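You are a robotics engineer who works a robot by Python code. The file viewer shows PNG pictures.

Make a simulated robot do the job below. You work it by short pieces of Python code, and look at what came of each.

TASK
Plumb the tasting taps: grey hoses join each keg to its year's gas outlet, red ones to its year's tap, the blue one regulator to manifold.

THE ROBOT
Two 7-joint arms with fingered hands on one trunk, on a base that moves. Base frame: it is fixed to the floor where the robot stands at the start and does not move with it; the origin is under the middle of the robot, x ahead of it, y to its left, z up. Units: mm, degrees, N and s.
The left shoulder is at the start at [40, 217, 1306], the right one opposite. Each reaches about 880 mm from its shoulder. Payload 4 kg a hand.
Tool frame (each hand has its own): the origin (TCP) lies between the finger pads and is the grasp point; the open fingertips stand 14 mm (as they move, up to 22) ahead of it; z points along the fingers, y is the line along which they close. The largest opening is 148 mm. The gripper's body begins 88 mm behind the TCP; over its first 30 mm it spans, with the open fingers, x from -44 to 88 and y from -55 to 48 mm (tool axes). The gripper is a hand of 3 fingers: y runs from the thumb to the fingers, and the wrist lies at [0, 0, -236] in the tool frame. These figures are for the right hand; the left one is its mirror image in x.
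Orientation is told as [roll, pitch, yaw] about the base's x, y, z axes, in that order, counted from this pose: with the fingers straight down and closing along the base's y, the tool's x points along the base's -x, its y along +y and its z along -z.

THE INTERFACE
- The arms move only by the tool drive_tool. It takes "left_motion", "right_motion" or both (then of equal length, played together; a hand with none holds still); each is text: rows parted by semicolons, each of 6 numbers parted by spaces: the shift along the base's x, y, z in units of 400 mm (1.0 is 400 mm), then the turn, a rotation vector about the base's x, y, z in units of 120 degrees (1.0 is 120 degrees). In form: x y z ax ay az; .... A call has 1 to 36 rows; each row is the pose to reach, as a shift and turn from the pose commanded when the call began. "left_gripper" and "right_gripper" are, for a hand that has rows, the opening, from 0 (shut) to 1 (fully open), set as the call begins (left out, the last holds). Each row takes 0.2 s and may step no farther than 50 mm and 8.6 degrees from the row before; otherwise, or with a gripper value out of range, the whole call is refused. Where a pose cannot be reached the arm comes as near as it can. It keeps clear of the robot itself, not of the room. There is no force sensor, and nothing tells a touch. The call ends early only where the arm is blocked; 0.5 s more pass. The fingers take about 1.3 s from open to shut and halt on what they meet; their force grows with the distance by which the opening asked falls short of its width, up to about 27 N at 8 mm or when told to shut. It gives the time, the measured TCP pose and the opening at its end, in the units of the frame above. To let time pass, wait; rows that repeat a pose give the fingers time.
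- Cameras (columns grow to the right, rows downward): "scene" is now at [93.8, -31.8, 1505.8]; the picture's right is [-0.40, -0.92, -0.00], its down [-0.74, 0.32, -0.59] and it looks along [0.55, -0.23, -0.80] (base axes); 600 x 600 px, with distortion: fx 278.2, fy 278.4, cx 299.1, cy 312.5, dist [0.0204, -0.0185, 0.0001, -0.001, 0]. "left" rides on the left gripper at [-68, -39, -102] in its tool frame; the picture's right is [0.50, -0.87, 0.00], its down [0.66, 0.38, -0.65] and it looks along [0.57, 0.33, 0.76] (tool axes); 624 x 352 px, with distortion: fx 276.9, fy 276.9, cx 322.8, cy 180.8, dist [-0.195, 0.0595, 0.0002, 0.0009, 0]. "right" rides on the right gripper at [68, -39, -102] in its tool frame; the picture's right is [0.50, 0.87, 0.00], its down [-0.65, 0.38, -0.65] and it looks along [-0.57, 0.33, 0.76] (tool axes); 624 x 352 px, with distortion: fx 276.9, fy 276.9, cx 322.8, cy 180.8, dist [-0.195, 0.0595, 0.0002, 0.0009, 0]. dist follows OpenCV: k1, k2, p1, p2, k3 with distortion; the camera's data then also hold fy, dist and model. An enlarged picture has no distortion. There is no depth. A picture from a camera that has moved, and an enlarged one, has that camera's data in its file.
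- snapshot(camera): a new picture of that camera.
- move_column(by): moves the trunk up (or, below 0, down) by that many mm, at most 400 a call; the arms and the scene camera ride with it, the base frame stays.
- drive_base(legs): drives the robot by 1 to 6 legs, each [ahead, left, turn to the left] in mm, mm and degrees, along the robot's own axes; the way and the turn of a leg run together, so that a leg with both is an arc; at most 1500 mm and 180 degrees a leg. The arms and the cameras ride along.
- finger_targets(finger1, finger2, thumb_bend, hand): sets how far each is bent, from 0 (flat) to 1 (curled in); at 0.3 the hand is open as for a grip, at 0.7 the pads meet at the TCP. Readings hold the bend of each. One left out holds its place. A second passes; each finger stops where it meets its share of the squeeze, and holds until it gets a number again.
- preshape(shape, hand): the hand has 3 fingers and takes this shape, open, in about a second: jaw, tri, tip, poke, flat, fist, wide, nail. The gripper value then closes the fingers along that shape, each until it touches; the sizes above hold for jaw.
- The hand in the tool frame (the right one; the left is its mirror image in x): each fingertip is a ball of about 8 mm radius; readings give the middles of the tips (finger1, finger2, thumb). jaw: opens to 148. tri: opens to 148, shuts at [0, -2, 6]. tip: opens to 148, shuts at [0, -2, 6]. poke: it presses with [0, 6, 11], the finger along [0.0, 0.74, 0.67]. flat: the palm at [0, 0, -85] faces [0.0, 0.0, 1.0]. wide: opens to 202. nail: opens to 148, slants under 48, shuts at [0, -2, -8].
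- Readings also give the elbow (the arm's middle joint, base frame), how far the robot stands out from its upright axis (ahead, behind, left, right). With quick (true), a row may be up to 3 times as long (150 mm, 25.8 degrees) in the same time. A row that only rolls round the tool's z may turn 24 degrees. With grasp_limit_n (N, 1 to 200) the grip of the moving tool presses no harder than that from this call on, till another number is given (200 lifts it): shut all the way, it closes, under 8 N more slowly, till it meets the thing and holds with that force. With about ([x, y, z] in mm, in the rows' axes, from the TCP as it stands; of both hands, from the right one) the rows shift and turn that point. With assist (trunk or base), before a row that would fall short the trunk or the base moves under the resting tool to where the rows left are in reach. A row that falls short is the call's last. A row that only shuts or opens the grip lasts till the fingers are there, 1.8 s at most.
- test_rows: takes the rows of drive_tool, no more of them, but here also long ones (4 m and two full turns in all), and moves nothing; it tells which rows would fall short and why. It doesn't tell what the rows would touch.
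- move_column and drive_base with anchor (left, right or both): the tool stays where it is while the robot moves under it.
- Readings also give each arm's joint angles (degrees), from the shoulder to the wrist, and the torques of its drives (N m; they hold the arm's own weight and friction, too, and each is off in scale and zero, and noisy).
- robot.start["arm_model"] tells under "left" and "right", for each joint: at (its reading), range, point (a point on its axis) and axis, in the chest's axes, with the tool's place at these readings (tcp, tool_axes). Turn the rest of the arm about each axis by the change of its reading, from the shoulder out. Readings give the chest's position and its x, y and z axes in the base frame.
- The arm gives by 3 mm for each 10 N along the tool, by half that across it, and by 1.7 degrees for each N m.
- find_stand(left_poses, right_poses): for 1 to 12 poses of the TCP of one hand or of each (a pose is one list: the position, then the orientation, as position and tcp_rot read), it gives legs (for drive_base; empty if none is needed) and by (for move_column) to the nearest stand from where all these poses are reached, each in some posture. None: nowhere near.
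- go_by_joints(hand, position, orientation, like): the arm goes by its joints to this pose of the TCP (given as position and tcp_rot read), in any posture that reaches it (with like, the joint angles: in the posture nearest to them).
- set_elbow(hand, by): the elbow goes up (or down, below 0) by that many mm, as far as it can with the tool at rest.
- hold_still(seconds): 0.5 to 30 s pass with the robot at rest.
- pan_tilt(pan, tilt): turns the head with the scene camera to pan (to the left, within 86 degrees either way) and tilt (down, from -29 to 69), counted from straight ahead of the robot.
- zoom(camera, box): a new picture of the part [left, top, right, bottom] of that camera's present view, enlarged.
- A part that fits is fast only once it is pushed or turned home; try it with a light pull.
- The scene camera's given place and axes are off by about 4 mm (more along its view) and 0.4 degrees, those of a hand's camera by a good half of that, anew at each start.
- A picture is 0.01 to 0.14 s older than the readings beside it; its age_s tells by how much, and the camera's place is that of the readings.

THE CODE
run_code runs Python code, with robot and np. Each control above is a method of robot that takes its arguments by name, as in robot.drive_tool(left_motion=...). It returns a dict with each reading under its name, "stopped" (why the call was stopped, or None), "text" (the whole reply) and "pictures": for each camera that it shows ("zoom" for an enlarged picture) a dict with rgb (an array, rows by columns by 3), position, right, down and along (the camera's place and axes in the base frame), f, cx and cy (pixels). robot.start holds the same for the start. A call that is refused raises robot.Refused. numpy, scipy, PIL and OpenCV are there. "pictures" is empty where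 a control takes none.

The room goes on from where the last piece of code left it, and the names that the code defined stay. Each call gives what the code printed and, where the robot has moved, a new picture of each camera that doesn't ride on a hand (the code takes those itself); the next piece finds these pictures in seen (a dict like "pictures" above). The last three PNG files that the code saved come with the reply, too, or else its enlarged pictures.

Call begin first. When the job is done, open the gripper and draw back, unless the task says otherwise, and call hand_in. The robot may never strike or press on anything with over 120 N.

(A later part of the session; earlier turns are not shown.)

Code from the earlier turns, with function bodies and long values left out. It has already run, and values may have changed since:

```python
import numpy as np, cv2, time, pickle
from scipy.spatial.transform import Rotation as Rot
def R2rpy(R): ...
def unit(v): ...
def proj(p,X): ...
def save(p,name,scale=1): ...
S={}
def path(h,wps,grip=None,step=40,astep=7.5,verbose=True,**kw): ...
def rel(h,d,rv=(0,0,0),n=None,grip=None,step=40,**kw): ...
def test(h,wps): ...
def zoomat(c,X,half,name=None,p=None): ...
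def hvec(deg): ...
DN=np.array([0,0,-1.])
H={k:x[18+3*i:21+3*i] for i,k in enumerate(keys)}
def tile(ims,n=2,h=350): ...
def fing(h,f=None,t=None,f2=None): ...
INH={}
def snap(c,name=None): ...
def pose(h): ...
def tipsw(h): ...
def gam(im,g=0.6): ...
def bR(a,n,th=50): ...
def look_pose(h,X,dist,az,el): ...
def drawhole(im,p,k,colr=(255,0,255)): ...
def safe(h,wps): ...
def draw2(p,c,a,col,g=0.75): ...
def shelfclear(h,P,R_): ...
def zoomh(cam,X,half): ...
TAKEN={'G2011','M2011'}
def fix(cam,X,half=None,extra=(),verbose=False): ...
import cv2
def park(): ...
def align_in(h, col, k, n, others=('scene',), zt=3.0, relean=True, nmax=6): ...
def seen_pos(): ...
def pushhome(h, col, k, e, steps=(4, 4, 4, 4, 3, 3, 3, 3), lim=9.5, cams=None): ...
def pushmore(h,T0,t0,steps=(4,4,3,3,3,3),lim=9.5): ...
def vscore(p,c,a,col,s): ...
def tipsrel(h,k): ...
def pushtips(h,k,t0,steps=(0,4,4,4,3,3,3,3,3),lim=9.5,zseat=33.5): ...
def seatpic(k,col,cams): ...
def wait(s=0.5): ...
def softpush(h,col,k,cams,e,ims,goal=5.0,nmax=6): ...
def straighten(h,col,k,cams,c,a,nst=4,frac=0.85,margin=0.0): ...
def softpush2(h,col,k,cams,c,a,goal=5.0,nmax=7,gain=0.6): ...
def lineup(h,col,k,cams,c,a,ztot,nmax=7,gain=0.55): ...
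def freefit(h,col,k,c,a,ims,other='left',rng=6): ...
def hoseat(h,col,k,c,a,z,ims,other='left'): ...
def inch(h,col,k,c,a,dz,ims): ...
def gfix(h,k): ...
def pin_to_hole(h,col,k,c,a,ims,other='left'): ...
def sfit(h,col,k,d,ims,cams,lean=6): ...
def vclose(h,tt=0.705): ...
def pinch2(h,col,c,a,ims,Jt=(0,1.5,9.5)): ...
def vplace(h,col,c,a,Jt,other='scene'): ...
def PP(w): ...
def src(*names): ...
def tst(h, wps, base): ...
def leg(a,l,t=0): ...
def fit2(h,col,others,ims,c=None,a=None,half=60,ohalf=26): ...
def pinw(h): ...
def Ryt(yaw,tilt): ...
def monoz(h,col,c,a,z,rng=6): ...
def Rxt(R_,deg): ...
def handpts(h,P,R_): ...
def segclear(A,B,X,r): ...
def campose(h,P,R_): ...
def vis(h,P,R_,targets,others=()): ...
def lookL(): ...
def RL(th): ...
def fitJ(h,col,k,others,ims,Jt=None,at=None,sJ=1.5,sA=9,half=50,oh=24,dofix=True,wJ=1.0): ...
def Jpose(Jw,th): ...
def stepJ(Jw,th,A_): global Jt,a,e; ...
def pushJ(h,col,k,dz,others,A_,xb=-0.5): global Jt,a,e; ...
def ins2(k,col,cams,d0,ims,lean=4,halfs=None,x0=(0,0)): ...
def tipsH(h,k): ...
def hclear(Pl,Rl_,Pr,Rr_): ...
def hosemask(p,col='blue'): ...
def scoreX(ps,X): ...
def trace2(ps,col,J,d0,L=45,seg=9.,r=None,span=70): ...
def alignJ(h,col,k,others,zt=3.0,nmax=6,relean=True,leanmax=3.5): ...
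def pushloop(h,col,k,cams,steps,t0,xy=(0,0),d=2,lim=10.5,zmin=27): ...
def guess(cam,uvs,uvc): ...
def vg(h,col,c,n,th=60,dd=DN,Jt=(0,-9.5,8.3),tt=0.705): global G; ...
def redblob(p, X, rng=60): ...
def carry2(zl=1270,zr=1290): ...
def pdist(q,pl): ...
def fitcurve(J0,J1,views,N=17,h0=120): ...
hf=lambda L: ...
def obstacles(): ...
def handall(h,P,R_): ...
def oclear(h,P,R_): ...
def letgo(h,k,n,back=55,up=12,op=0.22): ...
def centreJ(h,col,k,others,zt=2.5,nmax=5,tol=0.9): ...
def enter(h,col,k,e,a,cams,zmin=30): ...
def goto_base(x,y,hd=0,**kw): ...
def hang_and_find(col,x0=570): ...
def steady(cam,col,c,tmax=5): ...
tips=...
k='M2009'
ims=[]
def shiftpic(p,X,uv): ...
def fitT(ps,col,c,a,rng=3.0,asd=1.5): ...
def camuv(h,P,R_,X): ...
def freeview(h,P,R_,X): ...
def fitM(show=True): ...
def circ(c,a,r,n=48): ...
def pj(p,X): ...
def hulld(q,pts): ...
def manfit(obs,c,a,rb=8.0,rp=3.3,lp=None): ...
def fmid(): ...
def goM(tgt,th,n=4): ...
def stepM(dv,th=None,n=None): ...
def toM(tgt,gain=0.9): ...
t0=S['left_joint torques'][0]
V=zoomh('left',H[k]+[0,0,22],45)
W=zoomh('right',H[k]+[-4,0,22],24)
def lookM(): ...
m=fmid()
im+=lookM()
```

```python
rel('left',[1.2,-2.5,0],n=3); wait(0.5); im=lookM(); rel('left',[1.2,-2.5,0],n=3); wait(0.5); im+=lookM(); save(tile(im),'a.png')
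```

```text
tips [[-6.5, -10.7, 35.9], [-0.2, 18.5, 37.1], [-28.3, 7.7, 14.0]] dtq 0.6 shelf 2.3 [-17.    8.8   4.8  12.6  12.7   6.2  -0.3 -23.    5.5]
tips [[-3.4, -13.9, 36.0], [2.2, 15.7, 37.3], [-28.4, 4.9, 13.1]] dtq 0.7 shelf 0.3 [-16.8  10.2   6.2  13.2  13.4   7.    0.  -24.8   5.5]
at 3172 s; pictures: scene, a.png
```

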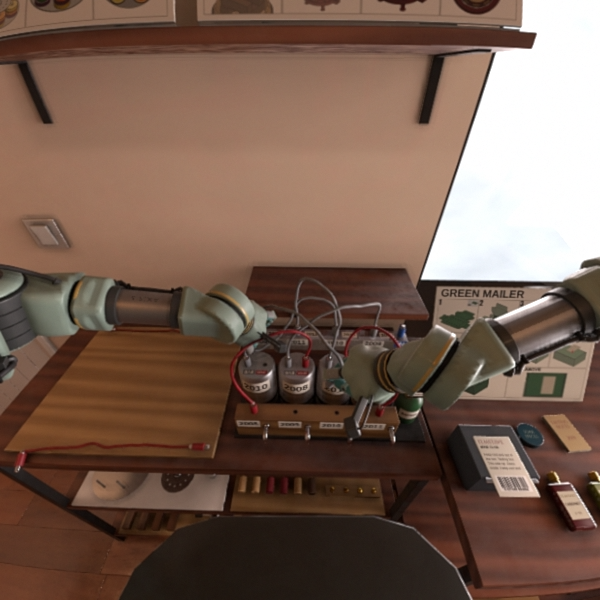

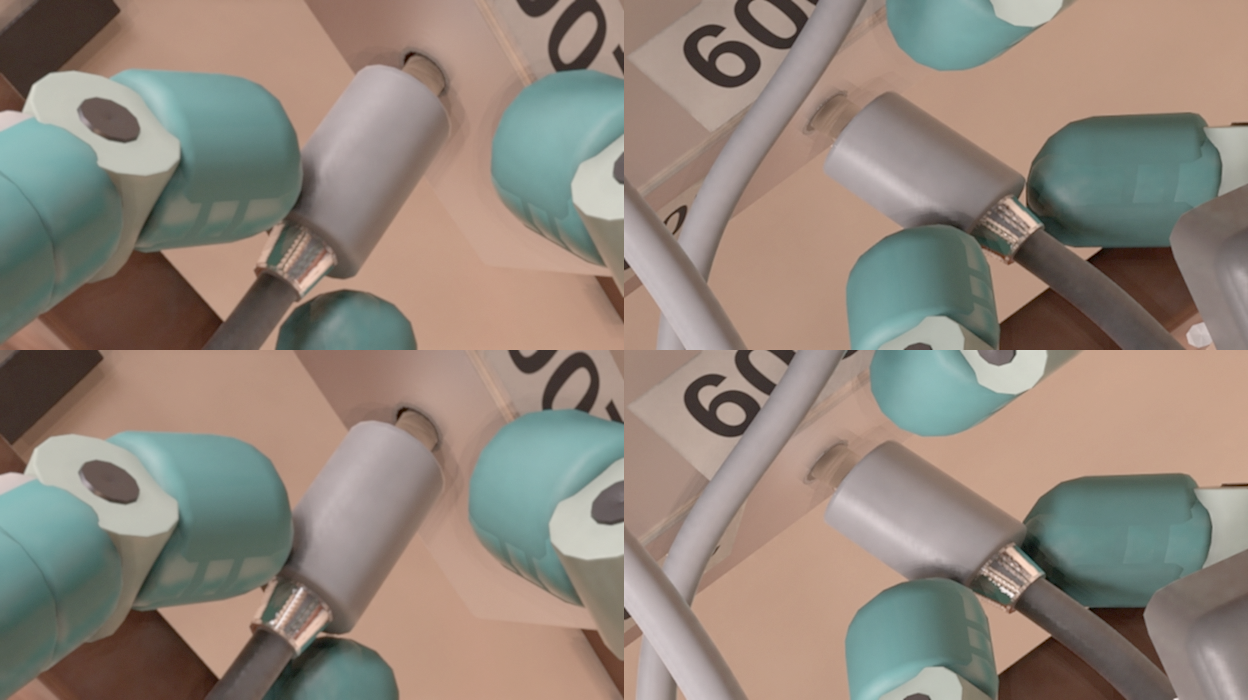

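```python
im=stepM((-2.0,0.5,4.0),50,0)
A_=[]; d,c3,a3=ins2(k,'grey',['right','left'],5,A_,lean=5,x0=(0,-5)); save(tile(im+A_),'a.png')
```

```text
tips [[-4.5, -11.8, 38.1], [-4.7, 18.8, 40.1], [-33.0, 4.1, 14.6]] dtq -0.4 shelf 4.7 [-16.1   9.5   6.8  14.5  10.8   5.2  -0.1 -27.3   6.5]
left no holes
M2009 depth 3.2 lean 12.3 1.5 J [-8.9 -1.  40.7] sc [30, 25]
at 3174 s; pictures: scene, a.png
```

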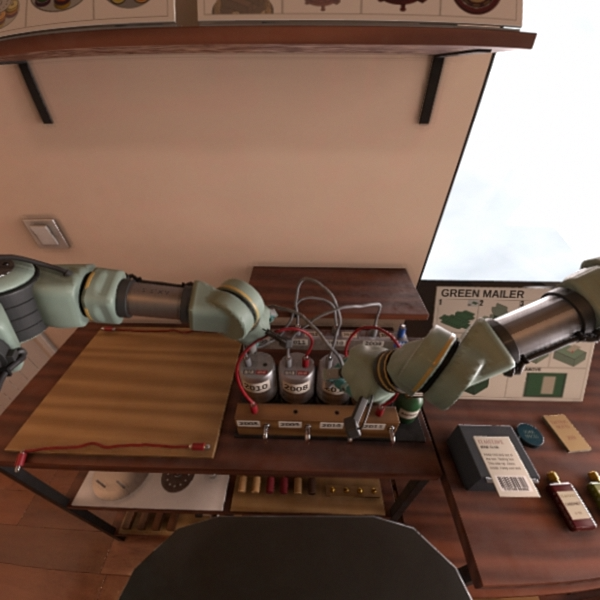

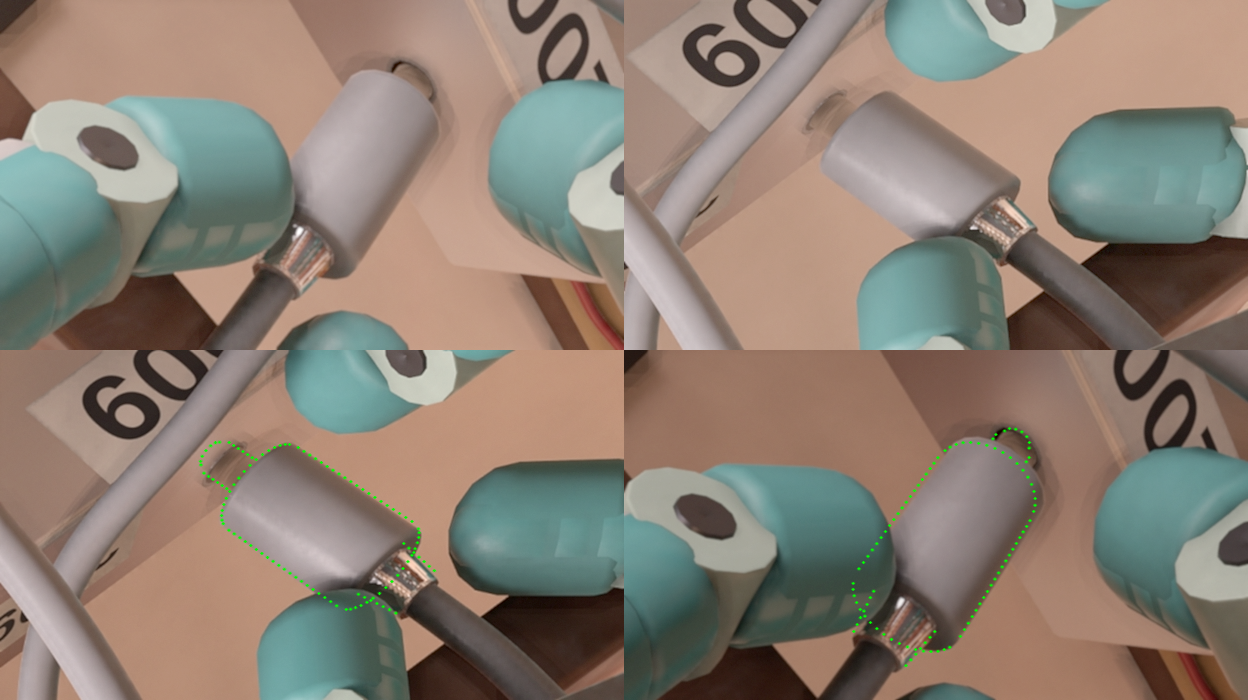

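```python
fix('right',H[k]+[-30,-10,-10],70); V=zoomh('left',H[k]+[0,0,24],45); W=zoomh('right',H[k]+[-4,0,22],22)
print(proj(V,H[k]),proj(W,H[k]),V['position']-H[k],W['position']-H[k])
V2=shiftpic(V,H[k],(414,80)); W2=shiftpic(W,H[k],(202,113))
obs=[(V2,[(295,145),(325,103),(350,76),(365,69),(400,74),(425,92),(438,117),(434,136),(395,200),(352,270),(343,277)],[],(279,279)),
     (W2,[(271,91),(326,131),(394,179),(395,186),(256,92),(226,115),(204,143),(198,160),(246,198),(291,232)],[],(398,245))]
a_=unit([-0.05,-0.1,-1]); c3,a3=manfit(obs,H[k]+(4-24.2)*a_,a_,rb=7.85); P,R_=pose('left')
print('tip',c3+24.2*a3-H[k],np.degrees(np.arcsin(a3[:2])),'J',c3-20.7*a3-H[k])
T=tipsw('left')
def dots(im,p,X):
    for x in X:
        u=proj(p,x); r=8/np.linalg.norm(x-p['position'])*p['f']; cv2.circle(im,(int(u[0]),int(u[1])),int(r),(255,255,0),1)
    return im
print((T-H[k]).round(1))
save(tile([dots(drawhole(draw2(p,c3,a3,'grey'),p,k),p,T) for p in (V2,W2)]),'a.png')
```

```text
[407.55  73.89] [198.31 110.52] [-113.85  -65.17   90.02] [-294.14 -173.58  110.64]
res [-1.  -0.9 -0.2 -0.1 -0.1 -0.1  0.2  0.8  0.8  0.4 -0.3  0.3  0.3 -0.6  0.   0.2 -0.3 -0.3 -0.  -0.1  0.1  1.5  1.1 -0.3 -0. ]
tip [ 0.41 -0.32 -5.  ] [ 6.09 -2.39] J [-4.36  1.55 39.61]
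[[ -5.6 -11.9  37.7]
 [ -5.8  18.7  39.7]
 [-34.    4.   14.2]]
at 3174 s; pictures: a.png
```

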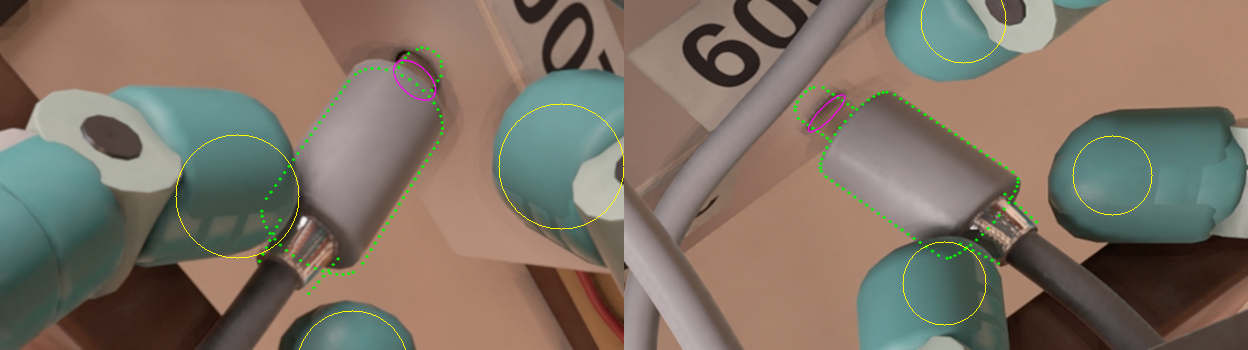

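```python
rel('left',[3.2,-1.3,1.8],n=3); wait(0.5); im=lookM()
fing('left',0.69); wait(0.3); lookM(); fing('left',0.725); wait(0.4); im+=lookM(); print(S['left_bend']); save(tile(im),'a.png')
```

```text
tips [[-0.3, -13.3, 42.0], [-1.1, 19.1, 42.7], [-28.7, 2.5, 18.5]] dtq -0.6 shelf -0.7 [-16.1   9.5   6.8  16.3   9.5   5.8  -0.1 -27.3   6.5]
tips [[-2.4, -8.3, 39.5], [-3.3, 9.4, 38.7], [-28.6, 2.5, 17.9]] dtq -0.1 shelf 2.2 [-11.    6.6   6.9   6.7   5.5   7.   -0.1 -27.3   6.5]
tips [[-3.7, -7.7, 39.6], [-3.9, 10.4, 39.0], [-28.3, 2.8, 17.7]] dtq 0.2 shelf 3.2 [-10.6   5.6   5.5   7.5   5.1   5.9  -0.1 -27.3   6.5]
[0.68, 0.7, 0.6]
at 3180 s; pictures: scene, a.png
```

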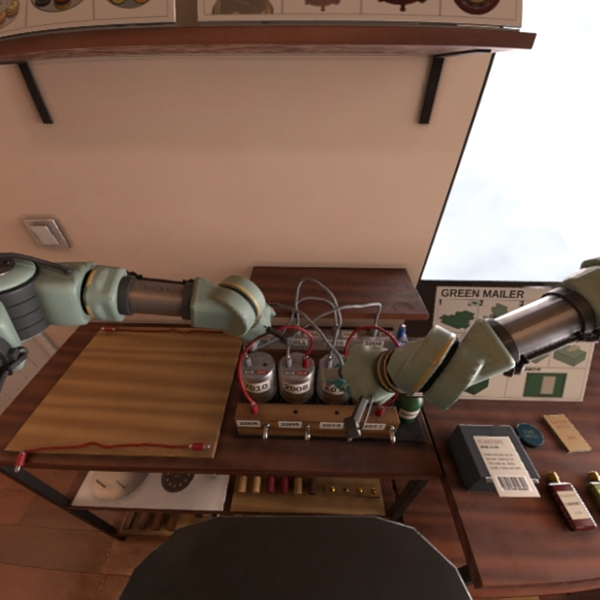

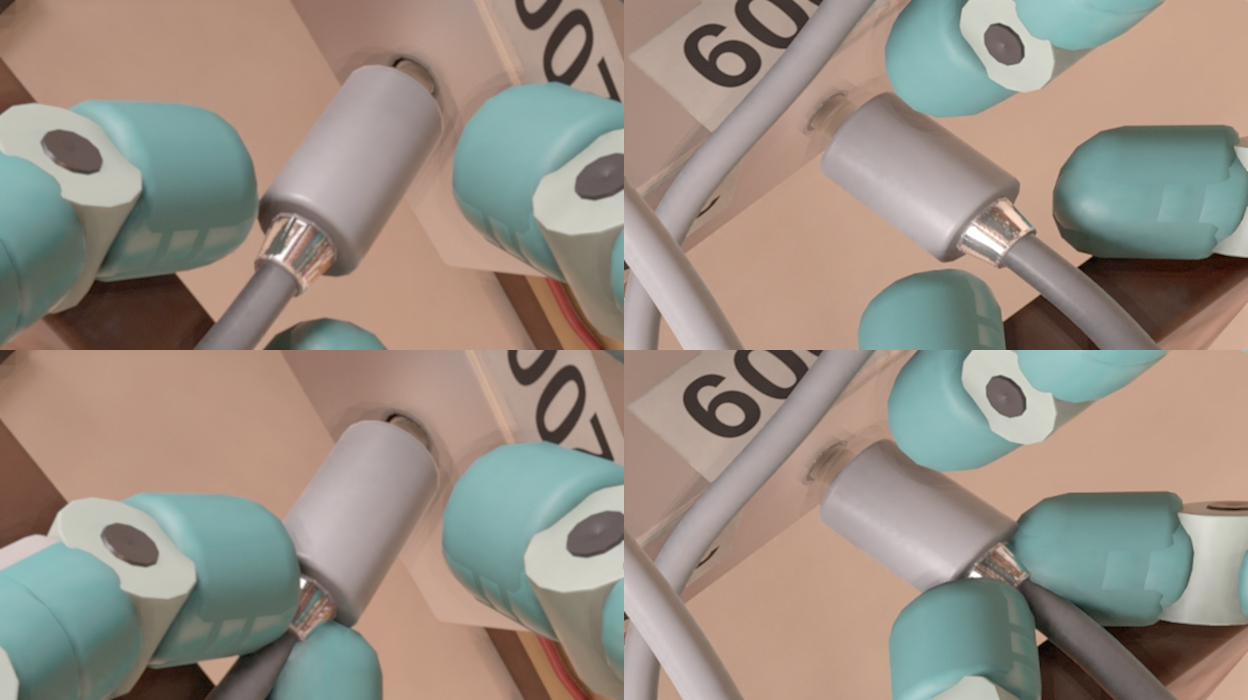

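```python
t0=S['left_joint torques'][0]
rel('left',[2.6,-0.5,-1.0],n=3); wait(0.5); im=lookM()
for i in range(2):
    m=fmid(); rel('left',[float(np.clip(-0.2-m[0],-1.5,1.5))*0.8,float(np.clip(0.5-m[1],-1.5,1.5))*0.6,-3],n=3); wait(0.6); im+=lookM()
    T=tips('left')
    if t0-S['left_joint torques'][0]>11 or T[1,0]-T[0,0]>25: break
save(tile(im),'a.png')
```

```text
tips [[-3.6, -5.6, 41.3], [-4.1, 9.8, 40.2], [-25.6, 0.2, 18.6]] dtq 1.3 shelf 2.8 [ -6.    4.1   3.4   9.4   3.1   4.   -0.1 -27.3   6.5]
tips [[-2.9, -5.5, 40.9], [-3.4, 9.9, 39.8], [-24.8, 0.3, 18.2]] dtq 2.6 shelf 2.1 [ -6.    4.1   3.4   9.4   3.1   4.   -0.1 -27.3   6.5]
tips [[-0.1, -8.8, 39.8], [1.6, 7.8, 39.1], [-24.9, 0.1, 17.1]] dtq 2.2 shelf -0.7 [ -9.1   6.3   5.3   7.4   7.2   7.   -0.1 -27.3   6.5]
at 3186 s; pictures: scene, a.png
```

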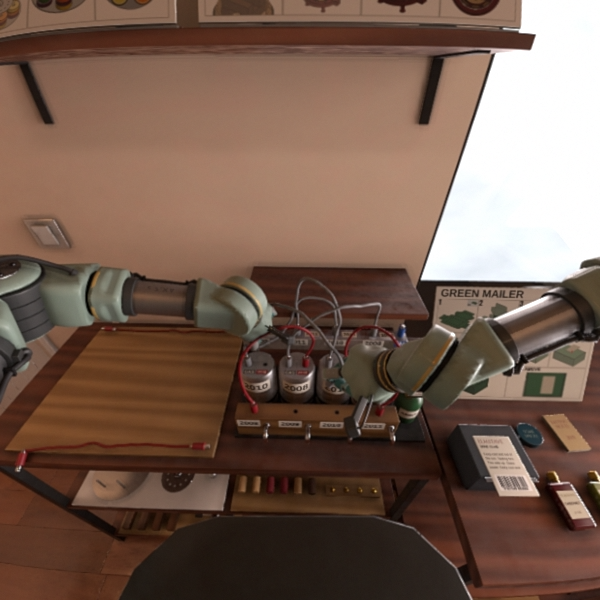

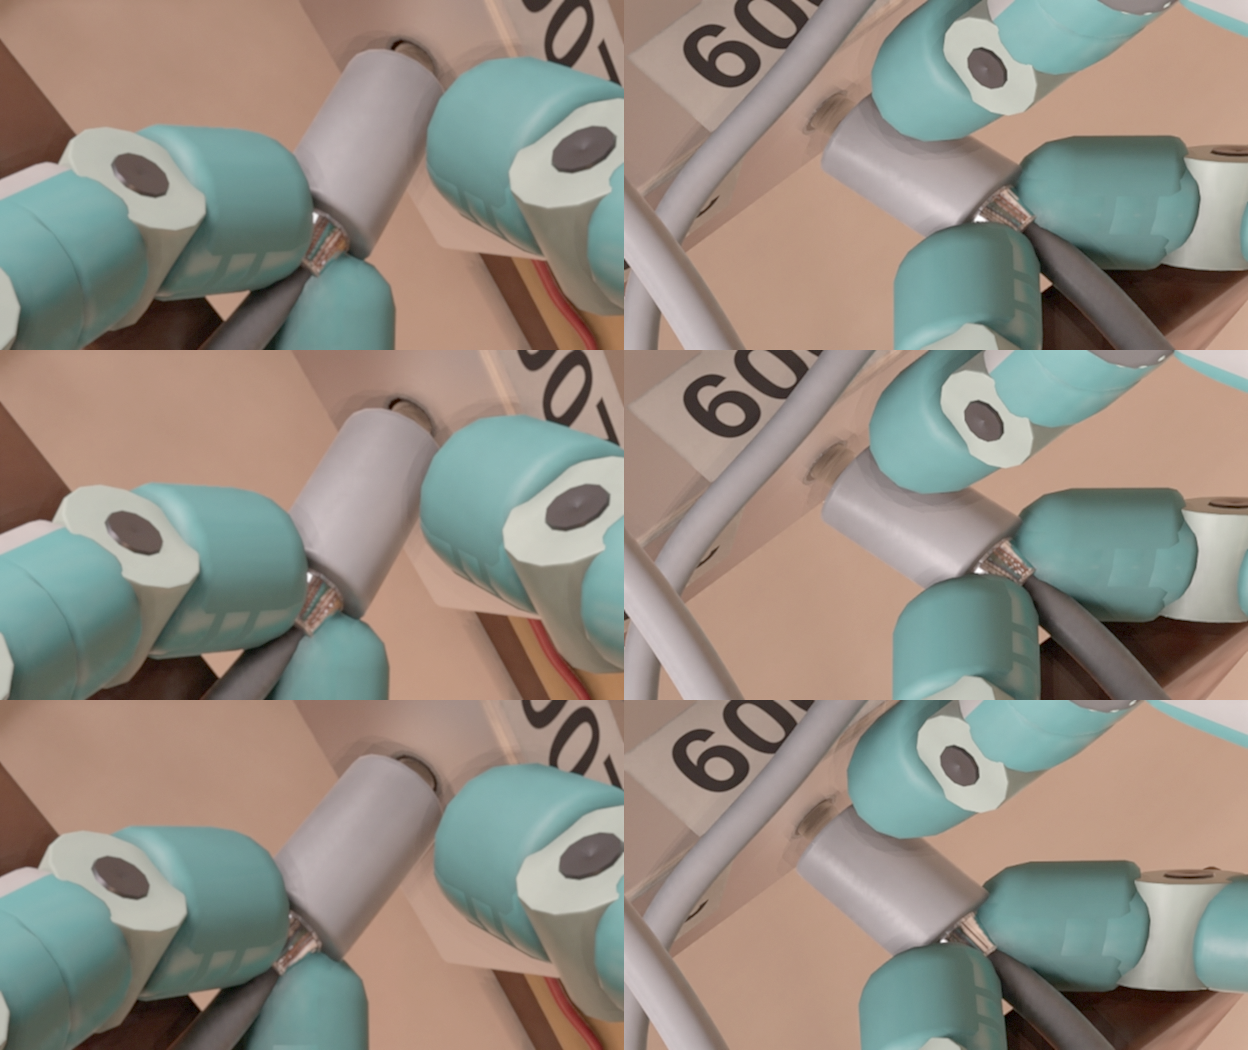

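```python
im=[]
for i in range(3):
    m=fmid(); rel('left',[float(np.clip(-0.3-m[0],-1.5,1.5))*0.7,float(np.clip(0.3-m[1],-1.5,1.5))*0.6,-2.7],n=3); wait(0.6); im+=lookM()
    T=tips('left')
    if t0-S['left_joint torques'][0]>11 or T[1,0]-T[0,0]>23 or np.hypot(*fmid()[:2])>4: break
save(tile(im),'a.png')
```

```text
tips [[2.0, -8.5, 38.2], [1.6, 8.7, 36.3], [-24.8, 1.1, 14.2]] dtq 3.9 shelf -1.1 [ -9.8   8.7   5.8   7.4   7.2   7.   -0.1 -27.3   6.5]
tips [[2.4, -7.8, 33.6], [1.9, 7.4, 33.6], [-25.1, 0.7, 10.4]] dtq 3.7 shelf 0.7 [ -8.8   8.7   6.7   6.4   8.4   6.5  -0.1 -27.3   6.5]
tips [[2.0, -7.6, 31.8], [1.5, 7.6, 31.8], [-25.5, 0.9, 8.5]] dtq 4.6 shelf 1.8 [ -8.8   8.7   6.7   6.4   8.4   6.5  -0.1 -27.3   6.5]
at 3191 s; pictures: scene, a.png
```

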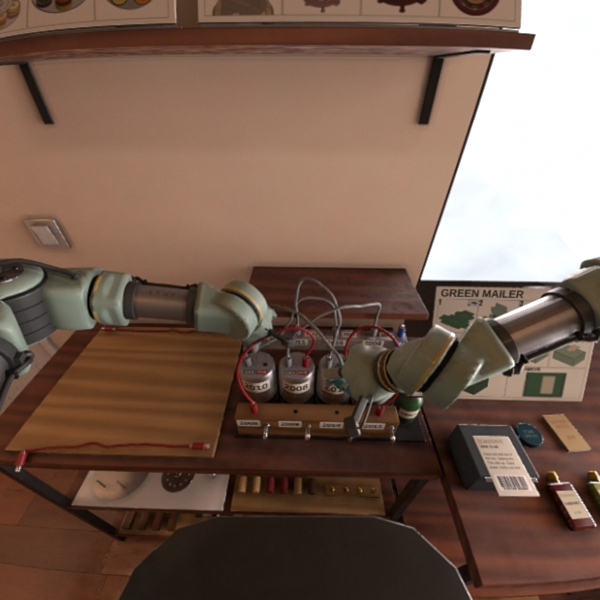

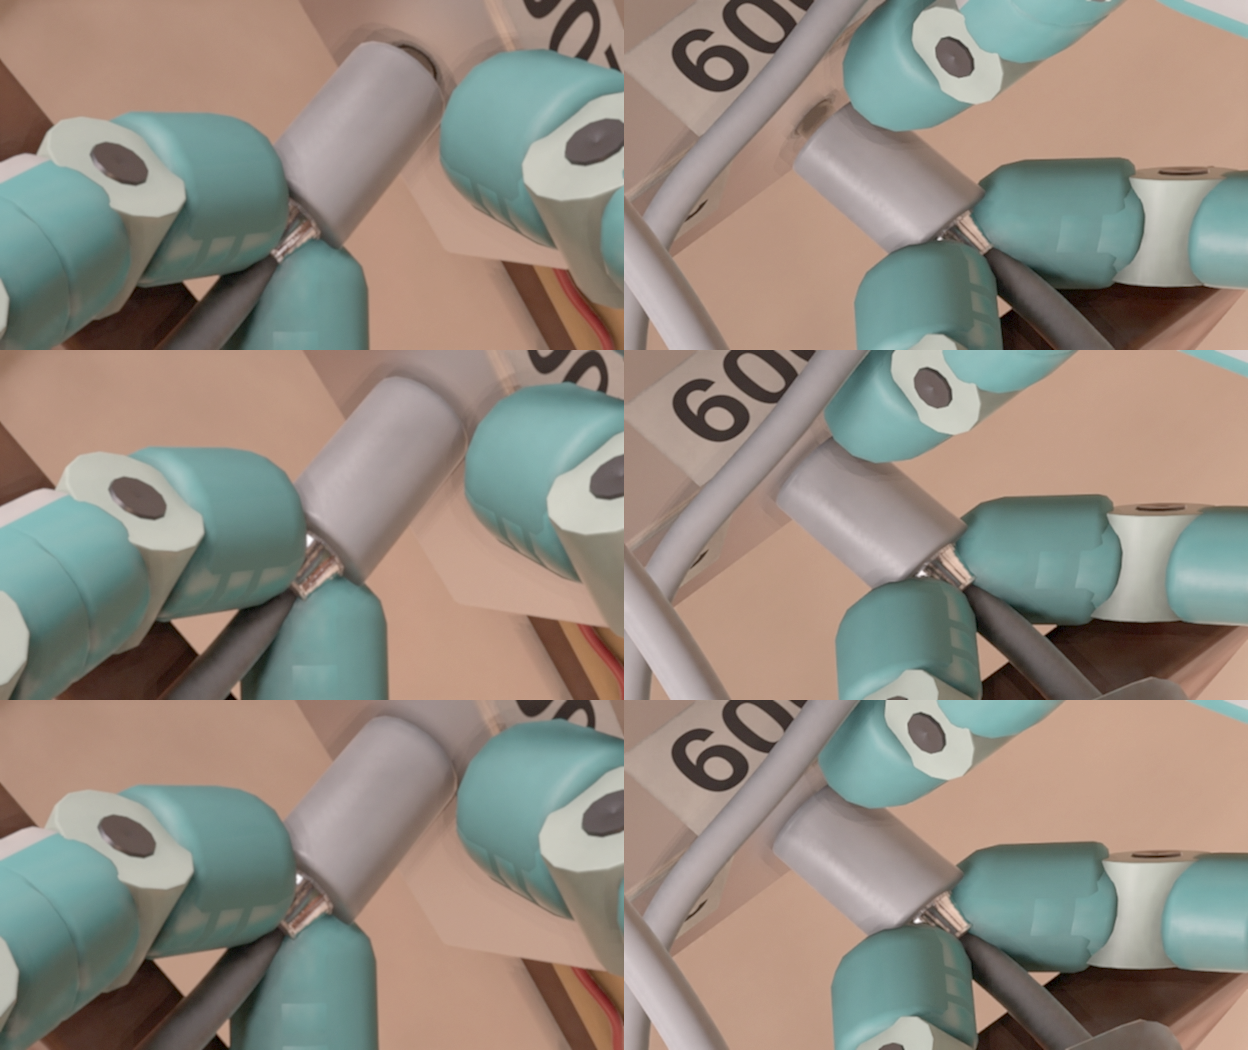

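```python
fing('left',None,0.63); im=[]
for i in range(2):
    m=fmid(); rel('left',[float(np.clip(0.3-m[0],-1.5,1.5))*0.7,float(np.clip(0.3-m[1],-1.5,1.5))*0.6,-2.7],n=3); wait(0.6); im=lookM()
    A_=[]; d,c3,a3=ins2(k,'grey',['right','left'],11,A_,lean=2)
    T=tips('left')
    if t0-S['left_joint torques'][0]>8.5 or T[1,0]-T[0,0]>23 or np.hypot(*fmid()[:2])>4: break
save(tile(im+A_),'a.png')
```

```text
tips [[2.6, -7.9, 32.2], [1.6, 7.1, 32.7], [-21.9, 1.0, 12.6]] dtq 6.2 shelf 1.9 [ -8.8  10.3   7.9   6.2   9.9   6.9   0.2 -21.1   6.7]
left no holes
M2009 depth 11.1 lean 2.6 0.3 J [-2.   0.5 33.7] sc [0, 22]
tips [[2.7, -7.8, 32.1], [1.0, 7.3, 31.8], [-22.4, 1.1, 11.5]] dtq 7.5 shelf 2.3 [ -8.9  11.3   7.7   6.2   9.9   6.9   0.2 -21.1   6.7]
left no holes
M2009 depth 11.8 lean 1.0 0.3 J [-0.9  0.2 33.1] sc [15, 20]
at 3195 s; pictures: scene, a.png
```

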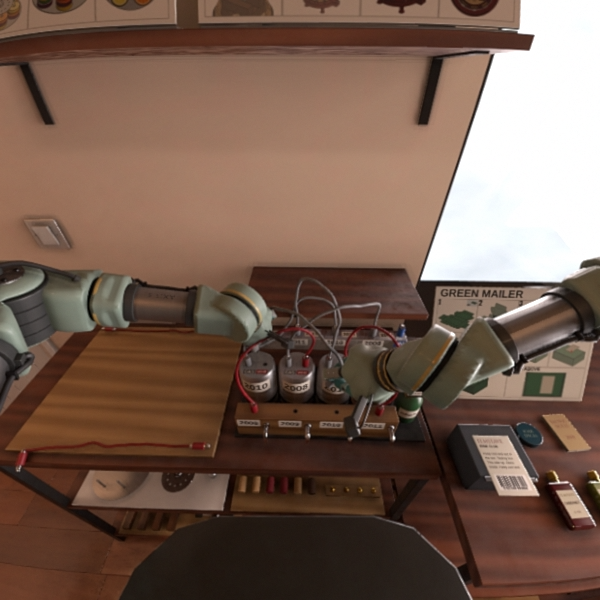

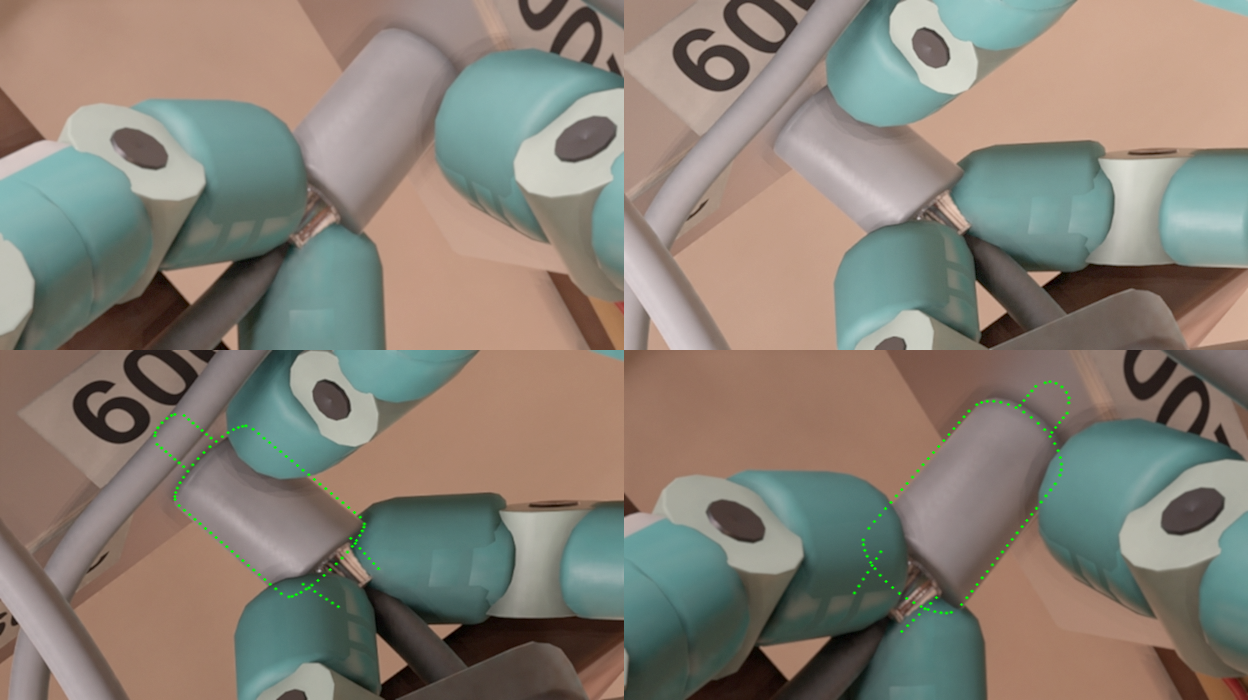

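```python
rel('left',[-1,0,12],n=4); wait(0.5); lookM()
rel('left',[-2,0,1],n=2); fing('left',0.645,0.615); wait(0.3); im=lookM()
rel('left',[-20,0,8],n=6); wait(0.5); im+=lookM(); TAKEN.add(k)
save(tile(im+[gam(snap('left')['rgb']),gam(zoomh('right',H[k]+[-30,-30,70],120)['rgb'])]),'a.png')
```

```text
tips [[-1.1, -8.1, 34.2], [-0.8, 7.0, 33.8], [-23.4, 0.4, 15.0]] dtq 0.3 shelf 3.4 [ -8.4   8.3   6.4   6.7   8.3   6.9   0.2 -21.1   6.7]
tips [[-2.4, -14.8, 34.2], [-2.6, 17.6, 34.8], [-29.4, 1.7, 12.4]] dtq -0.7 shelf 4.0 [-16.4   9.9   6.4  16.   10.3   6.    0.3 -24.7   5.9]
tips [[-23.9, -14.3, 41.7], [-24.1, 18.1, 42.3], [-50.8, 2.3, 19.8]] dtq -0.6 shelf 22.4 [-16.4   9.9   6.4  16.   10.3   6.    0.3 -24.7   5.9]
at 3202 s; pictures: scene, a.png
```

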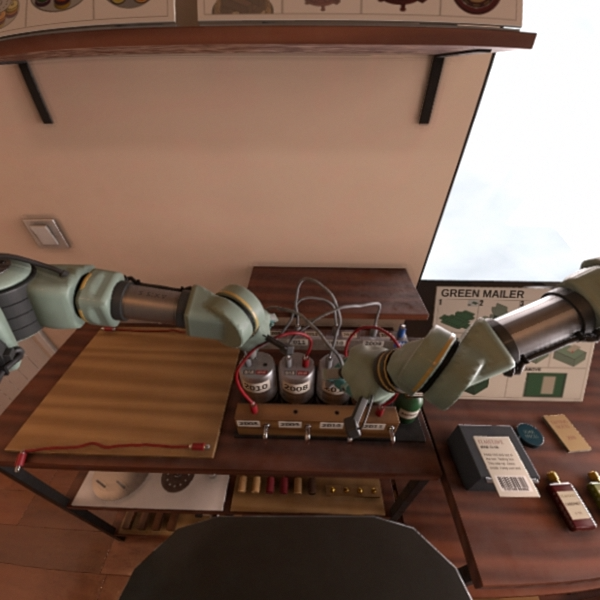

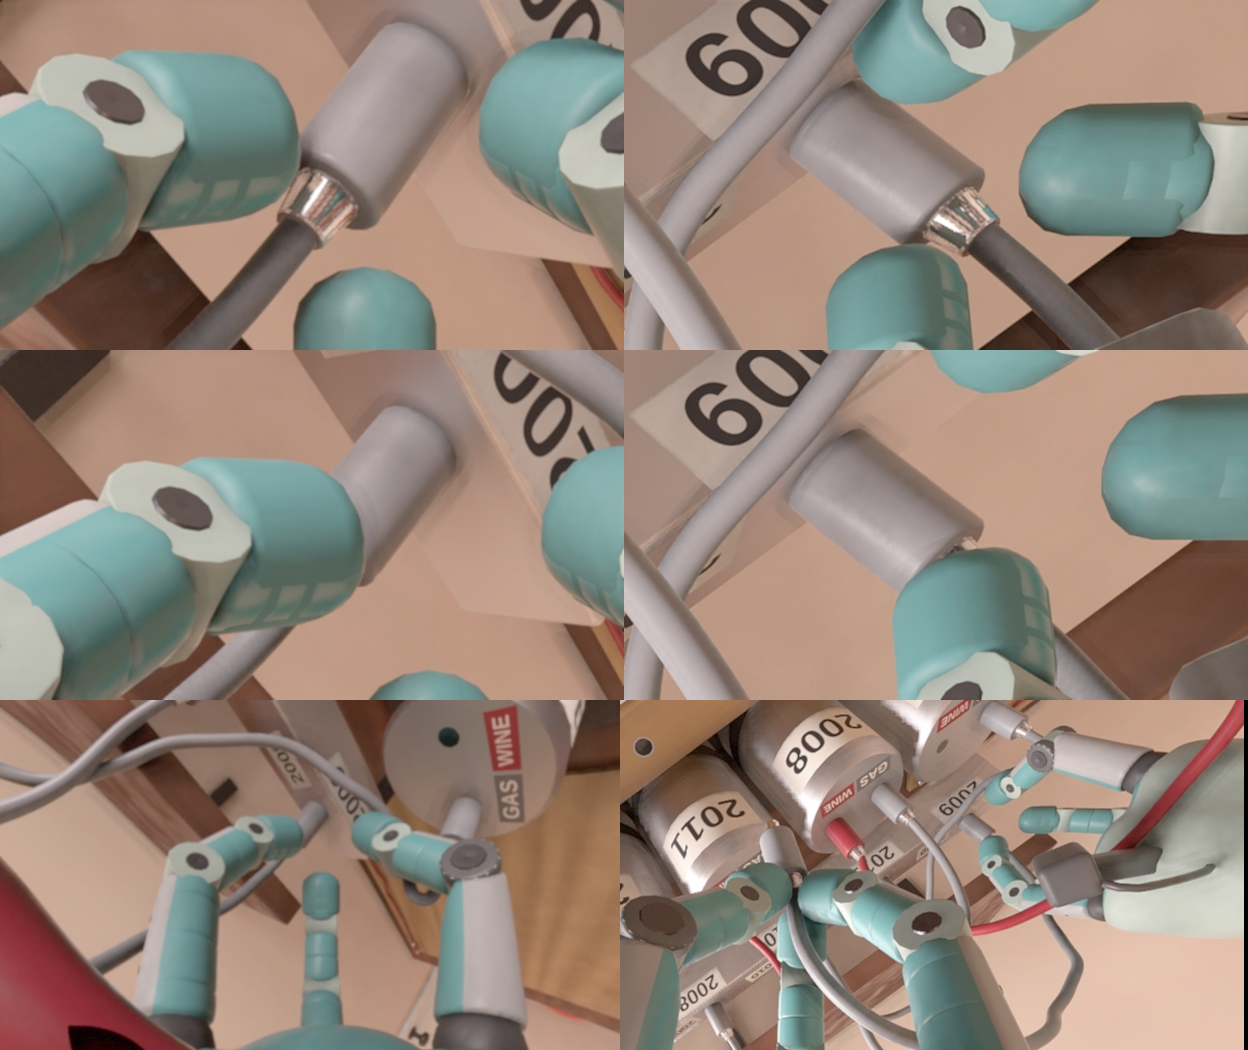

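```python
rel('left',[2,8,45],n=8); wait(0.4); i1=gam(zoomh('right',H[k]+[-30,-30,70],120)['rgb'])
rel('left',[-5,35,45],n=8); wait(0.4); i2=gam(zoomh('right',H[k]+[-30,-30,70],120)['rgb'])
save(tile([i1,i2,gam(snap('left')['rgb']),zoomat('scene',H[k]+[-60,-70,70],90)['rgb']]),'a.png')
```

```text
at 3207 s; pictures: scene, a.png
```

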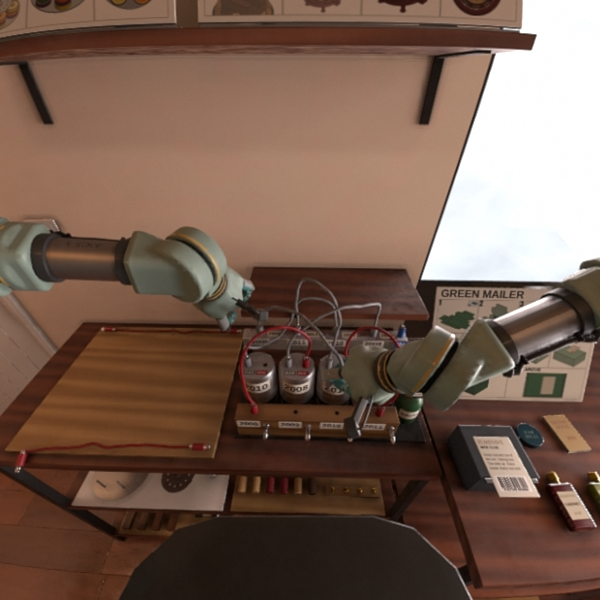

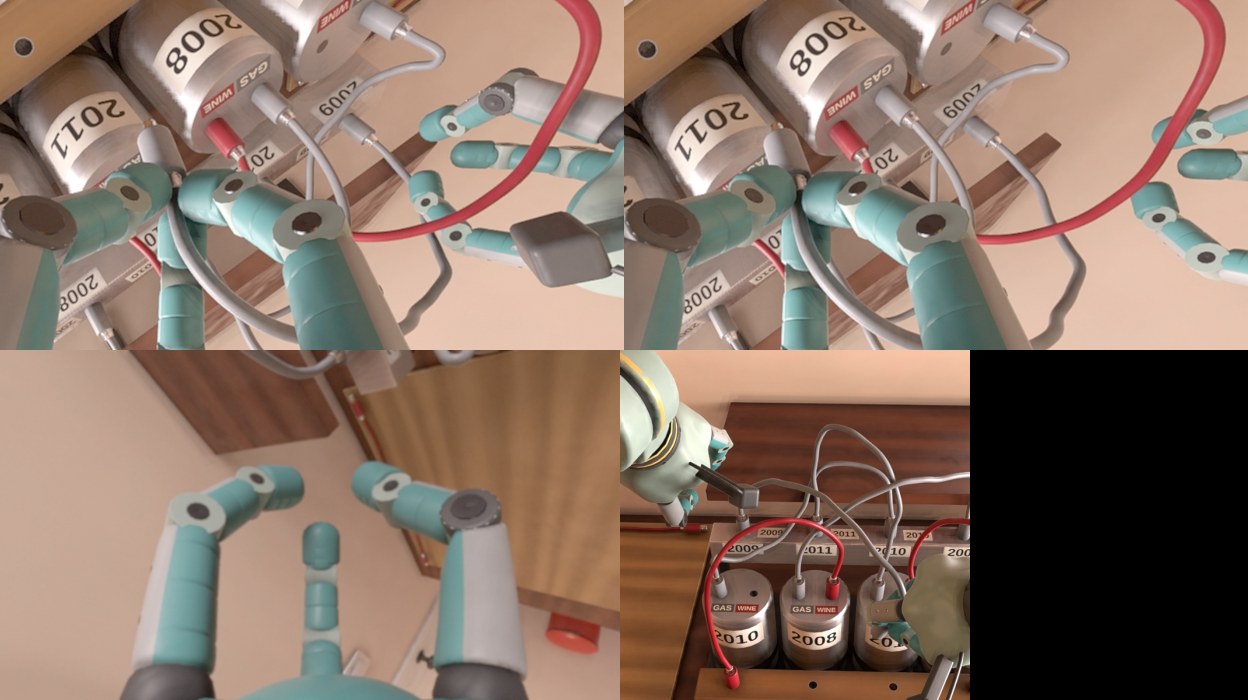

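```python
rel('left',[-50,50,40],n=6)
k='G2009'; h='right'
Rk=bR(DN,hvec(35),64); Pk=H[k]+[0,0,45+14]-Rk@np.array([0.5,-2,12])
wp=[(np.array([445,-670,1098.]),bR(DN,hvec(35),58)),(Pk+[-35,3,10],Rk)]; safe(h,wp+[(Pk,Rk)]); print([oclear(h,*w) for w in wp],oclear(h,Pk,Rk))
path(h,wp,step=8,astep=3); wait(0.5)
PLk,RLk=look_pose('left',H[k]+[0,0,20],400,-56,18); print(PLk,R2rpy(RLk),PLk-236*RLk[:,2],oclear('left',PLk,RLk))
wl=[(np.array([420,-360,1200.]),Rot.from_rotvec(0.5*Rot.from_matrix(RLk@pose('left')[1].T).as_rotvec()).as_matrix()@pose('left')[1]),(PLk+[0,30,50],RLk),(PLk,RLk)]; print(test('left',wl))
save(zoomat('scene',np.array([520,-620,1080.]),110)['rgb'],'a.png'); print(tips('right').ravel())
```

```text
[np.float64(41.84089459698317), np.float64(-9.945099195968911)] 0.8124520686577714
right at [ 496.8 -706.3 1089.4] rpy [ 25.9   0.3 -55.2] err [ 0.96 -3.65  0.1 ] 0.4 gap 3.5
[ 387.63 -487.15 1105.88] [ 16.85  26.66 158.02] [ 319.25 -385.77 1307.73] 65.49649048426066
left hand would fall short: row 1, 2 (row 1: joint 4 at its end (1 is at the shoulder); short by 25.0 mm and 12.0 degrees; another posture of the arm reaches the last pose; with assist the robot looks for a place from which the rows are in reach)
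left fingertips at the last pose, as now bent (base frame): [[372.0, -492.0, 1095.0], [398.0, -503.0, 1109.0], [401.0, -469.0, 1093.0]]
[  7.4   4.7   6.   -7.3   5.6   6.2   0.2 -12.6   7.9]
at 3214 s; pictures: scene, a.png
```

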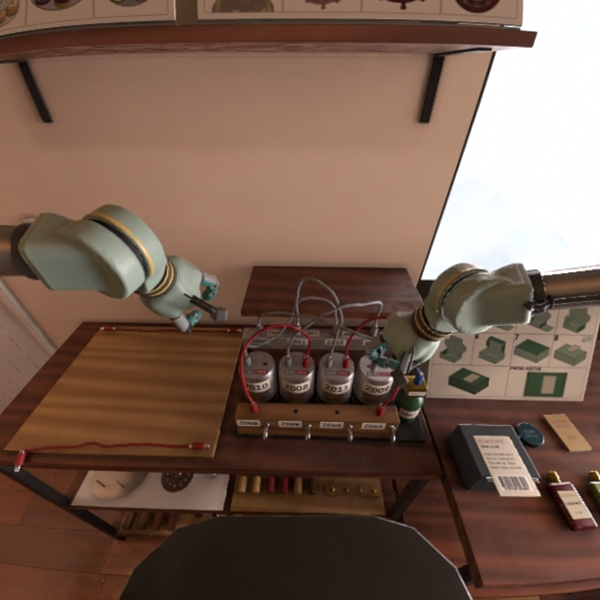

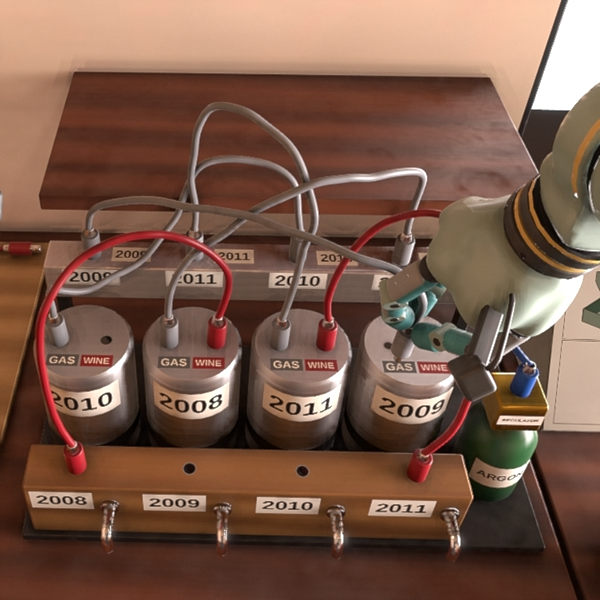

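```python
best=None
for az,dist,el in ((-62,390,17),(-66,400,17),(-66,370,17),(-70,380,17),(-70,420,17)):
    PLk,RLk=look_pose('left',H[k]+[0,0,20],dist,az,el)
    wl=[(np.array([440,-330,1180.]),Rot.from_rotvec(0.5*Rot.from_matrix(RLk@pose('left')[1].T).as_rotvec()).as_matrix()@pose('left')[1]),(PLk+[0,50,40],RLk),(PLk,RLk)]
    t=test('left',wl); print(az,dist,PLk.round(),'ob %.0f'%oclear('left',PLk,RLk),t[:70].replace('\n',' '))
```

```text
-62 390 [ 415. -480. 1098.] ob 32 every row is in reach left fingertips at the last pose, as now bent (b
-66 400 [ 427. -464. 1101.] ob 17 every row is in reach left fingertips at the last pose, as now bent (b
-66 370 [ 439. -490. 1093.] ob 7 every row is in reach left fingertips at the last pose, as now bent (b
-70 380 [ 450. -475. 1095.] ob -6 every row is in reach left fingertips at the last pose, as now bent (b
-70 420 [ 437. -439. 1107.] ob 9 every row is in reach left fingertips at the last pose, as now bent (b
at 3214 s; pictures: scene
```

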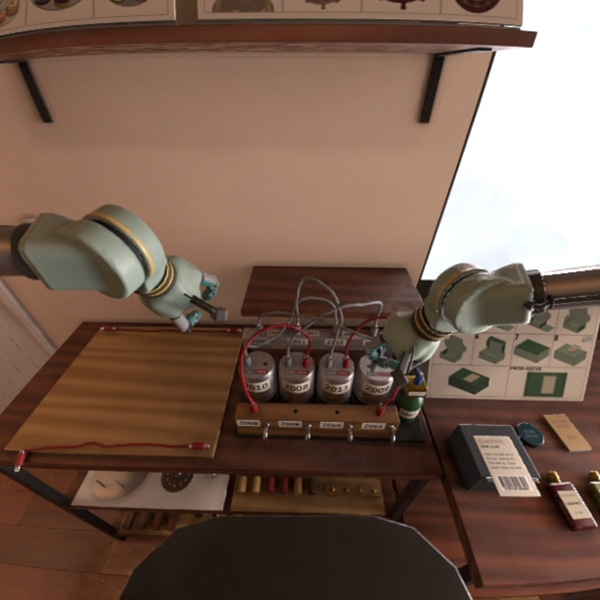

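```python
PLk,RLk=look_pose('left',H[k]+[0,0,20],385,-60,17)
wl=[(np.array([425,-330,1180.]),Rot.from_rotvec(0.5*Rot.from_matrix(RLk@pose('left')[1].T).as_rotvec()).as_matrix()@pose('left')[1]),(np.array([400,-400,1150.]),RLk),(PLk,RLk)]
safe('left',wl); path('left',wl,grip=0.38,step=18); wait(1); print(oclear('left',*pose('left')))
INH['right']=(np.array([1,-11.5,32.]),unit([0,-0.3,0.95]))
e,a=fitJ(h,'grey',k,['left','scene'],ims,Jt=(0.5,-3,12),at=(0.1,-0.3,0.95),sJ=2.5,sA=9,wJ=0.3)
save(tile(ims+[gam(zoomh('left',H[k]+[0,30,50],100)['rgb'])]),'a.png')
```

```text
Traceback (most recent call last):
  File "code449", line 3, in <module>
    safe('left',wl); path('left',wl,grip=0.38,step=18); wait(1); print(oclear('left',*pose('left')))
    ~~~~^^^^^^^^^^^
  File "code71", line 3, in safe
    if not t.startswith('every row'): raise RuntimeError(t)
                                      ^^^^^^^^^^^^^^^^^^^^^
RuntimeError: left hand would fall short: row 1 (row 1: joint 4 at its end (1 is at the shoulder); short by 18.0 mm and 8.0 degrees; another posture of the arm reaches the last pose; with assist the robot looks for a place from which the rows are in reach)
left fingertips at the last pose, as now bent (base frame): [[394.0, -493.0, 1085.0], [419.0, -506.0, 1101.0], [425.0, -472.0, 1084.0]]
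at 3214 s; pictures: scene
```

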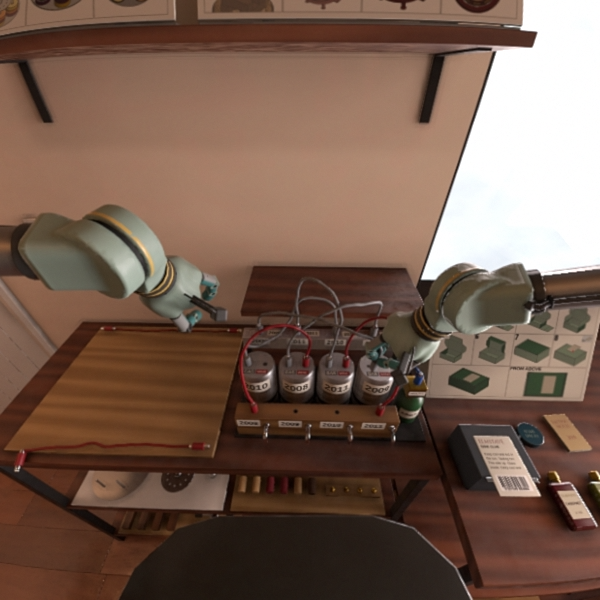

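```python
Rh_=Rot.from_rotvec(0.6*Rot.from_matrix(RLk@pose('left')[1].T).as_rotvec()).as_matrix()@pose('left')[1]
wl=[(np.array([480,-370,1215.]),Rh_),(np.array([425,-470,1190.]),RLk),(PLk,RLk)]
safe('left',wl); path('left',wl,grip=0.38,step=18); wait(1); print(oclear('left',*pose('left')))
INH['right']=(np.array([1,-11.5,32.]),unit([0,-0.3,0.95]))
e,a=fitJ(h,'grey',k,['left','scene'],ims,Jt=(0.5,-3,12),at=(0.1,-0.3,0.95),sJ=2.5,sA=9,wJ=0.3)
save(tile(ims+[gam(zoomh('left',H[k]+[0,30,50],100)['rgb'])]),'a.png')
```

```text
left at [ 408.6 -488.2 1093.9] rpy [ 17.8  27.7 154.3] err [-0.98  0.6  -3.04] 0.4 gap 56.8
35.06305150006352
pin [-31.8   1.8  21.7] lean [0.9 2.1] J [-32.6   0.2  66.6] Jt [ 0.3 -2.  15. ] at [ 0.02 -0.41  0.91] [31, 40, 26] tq 14.89 [  7.4   4.7   6.   -7.3   5.6   6.2   0.2 -12.6   7.9]
at 3221 s; pictures: scene, a.png
```

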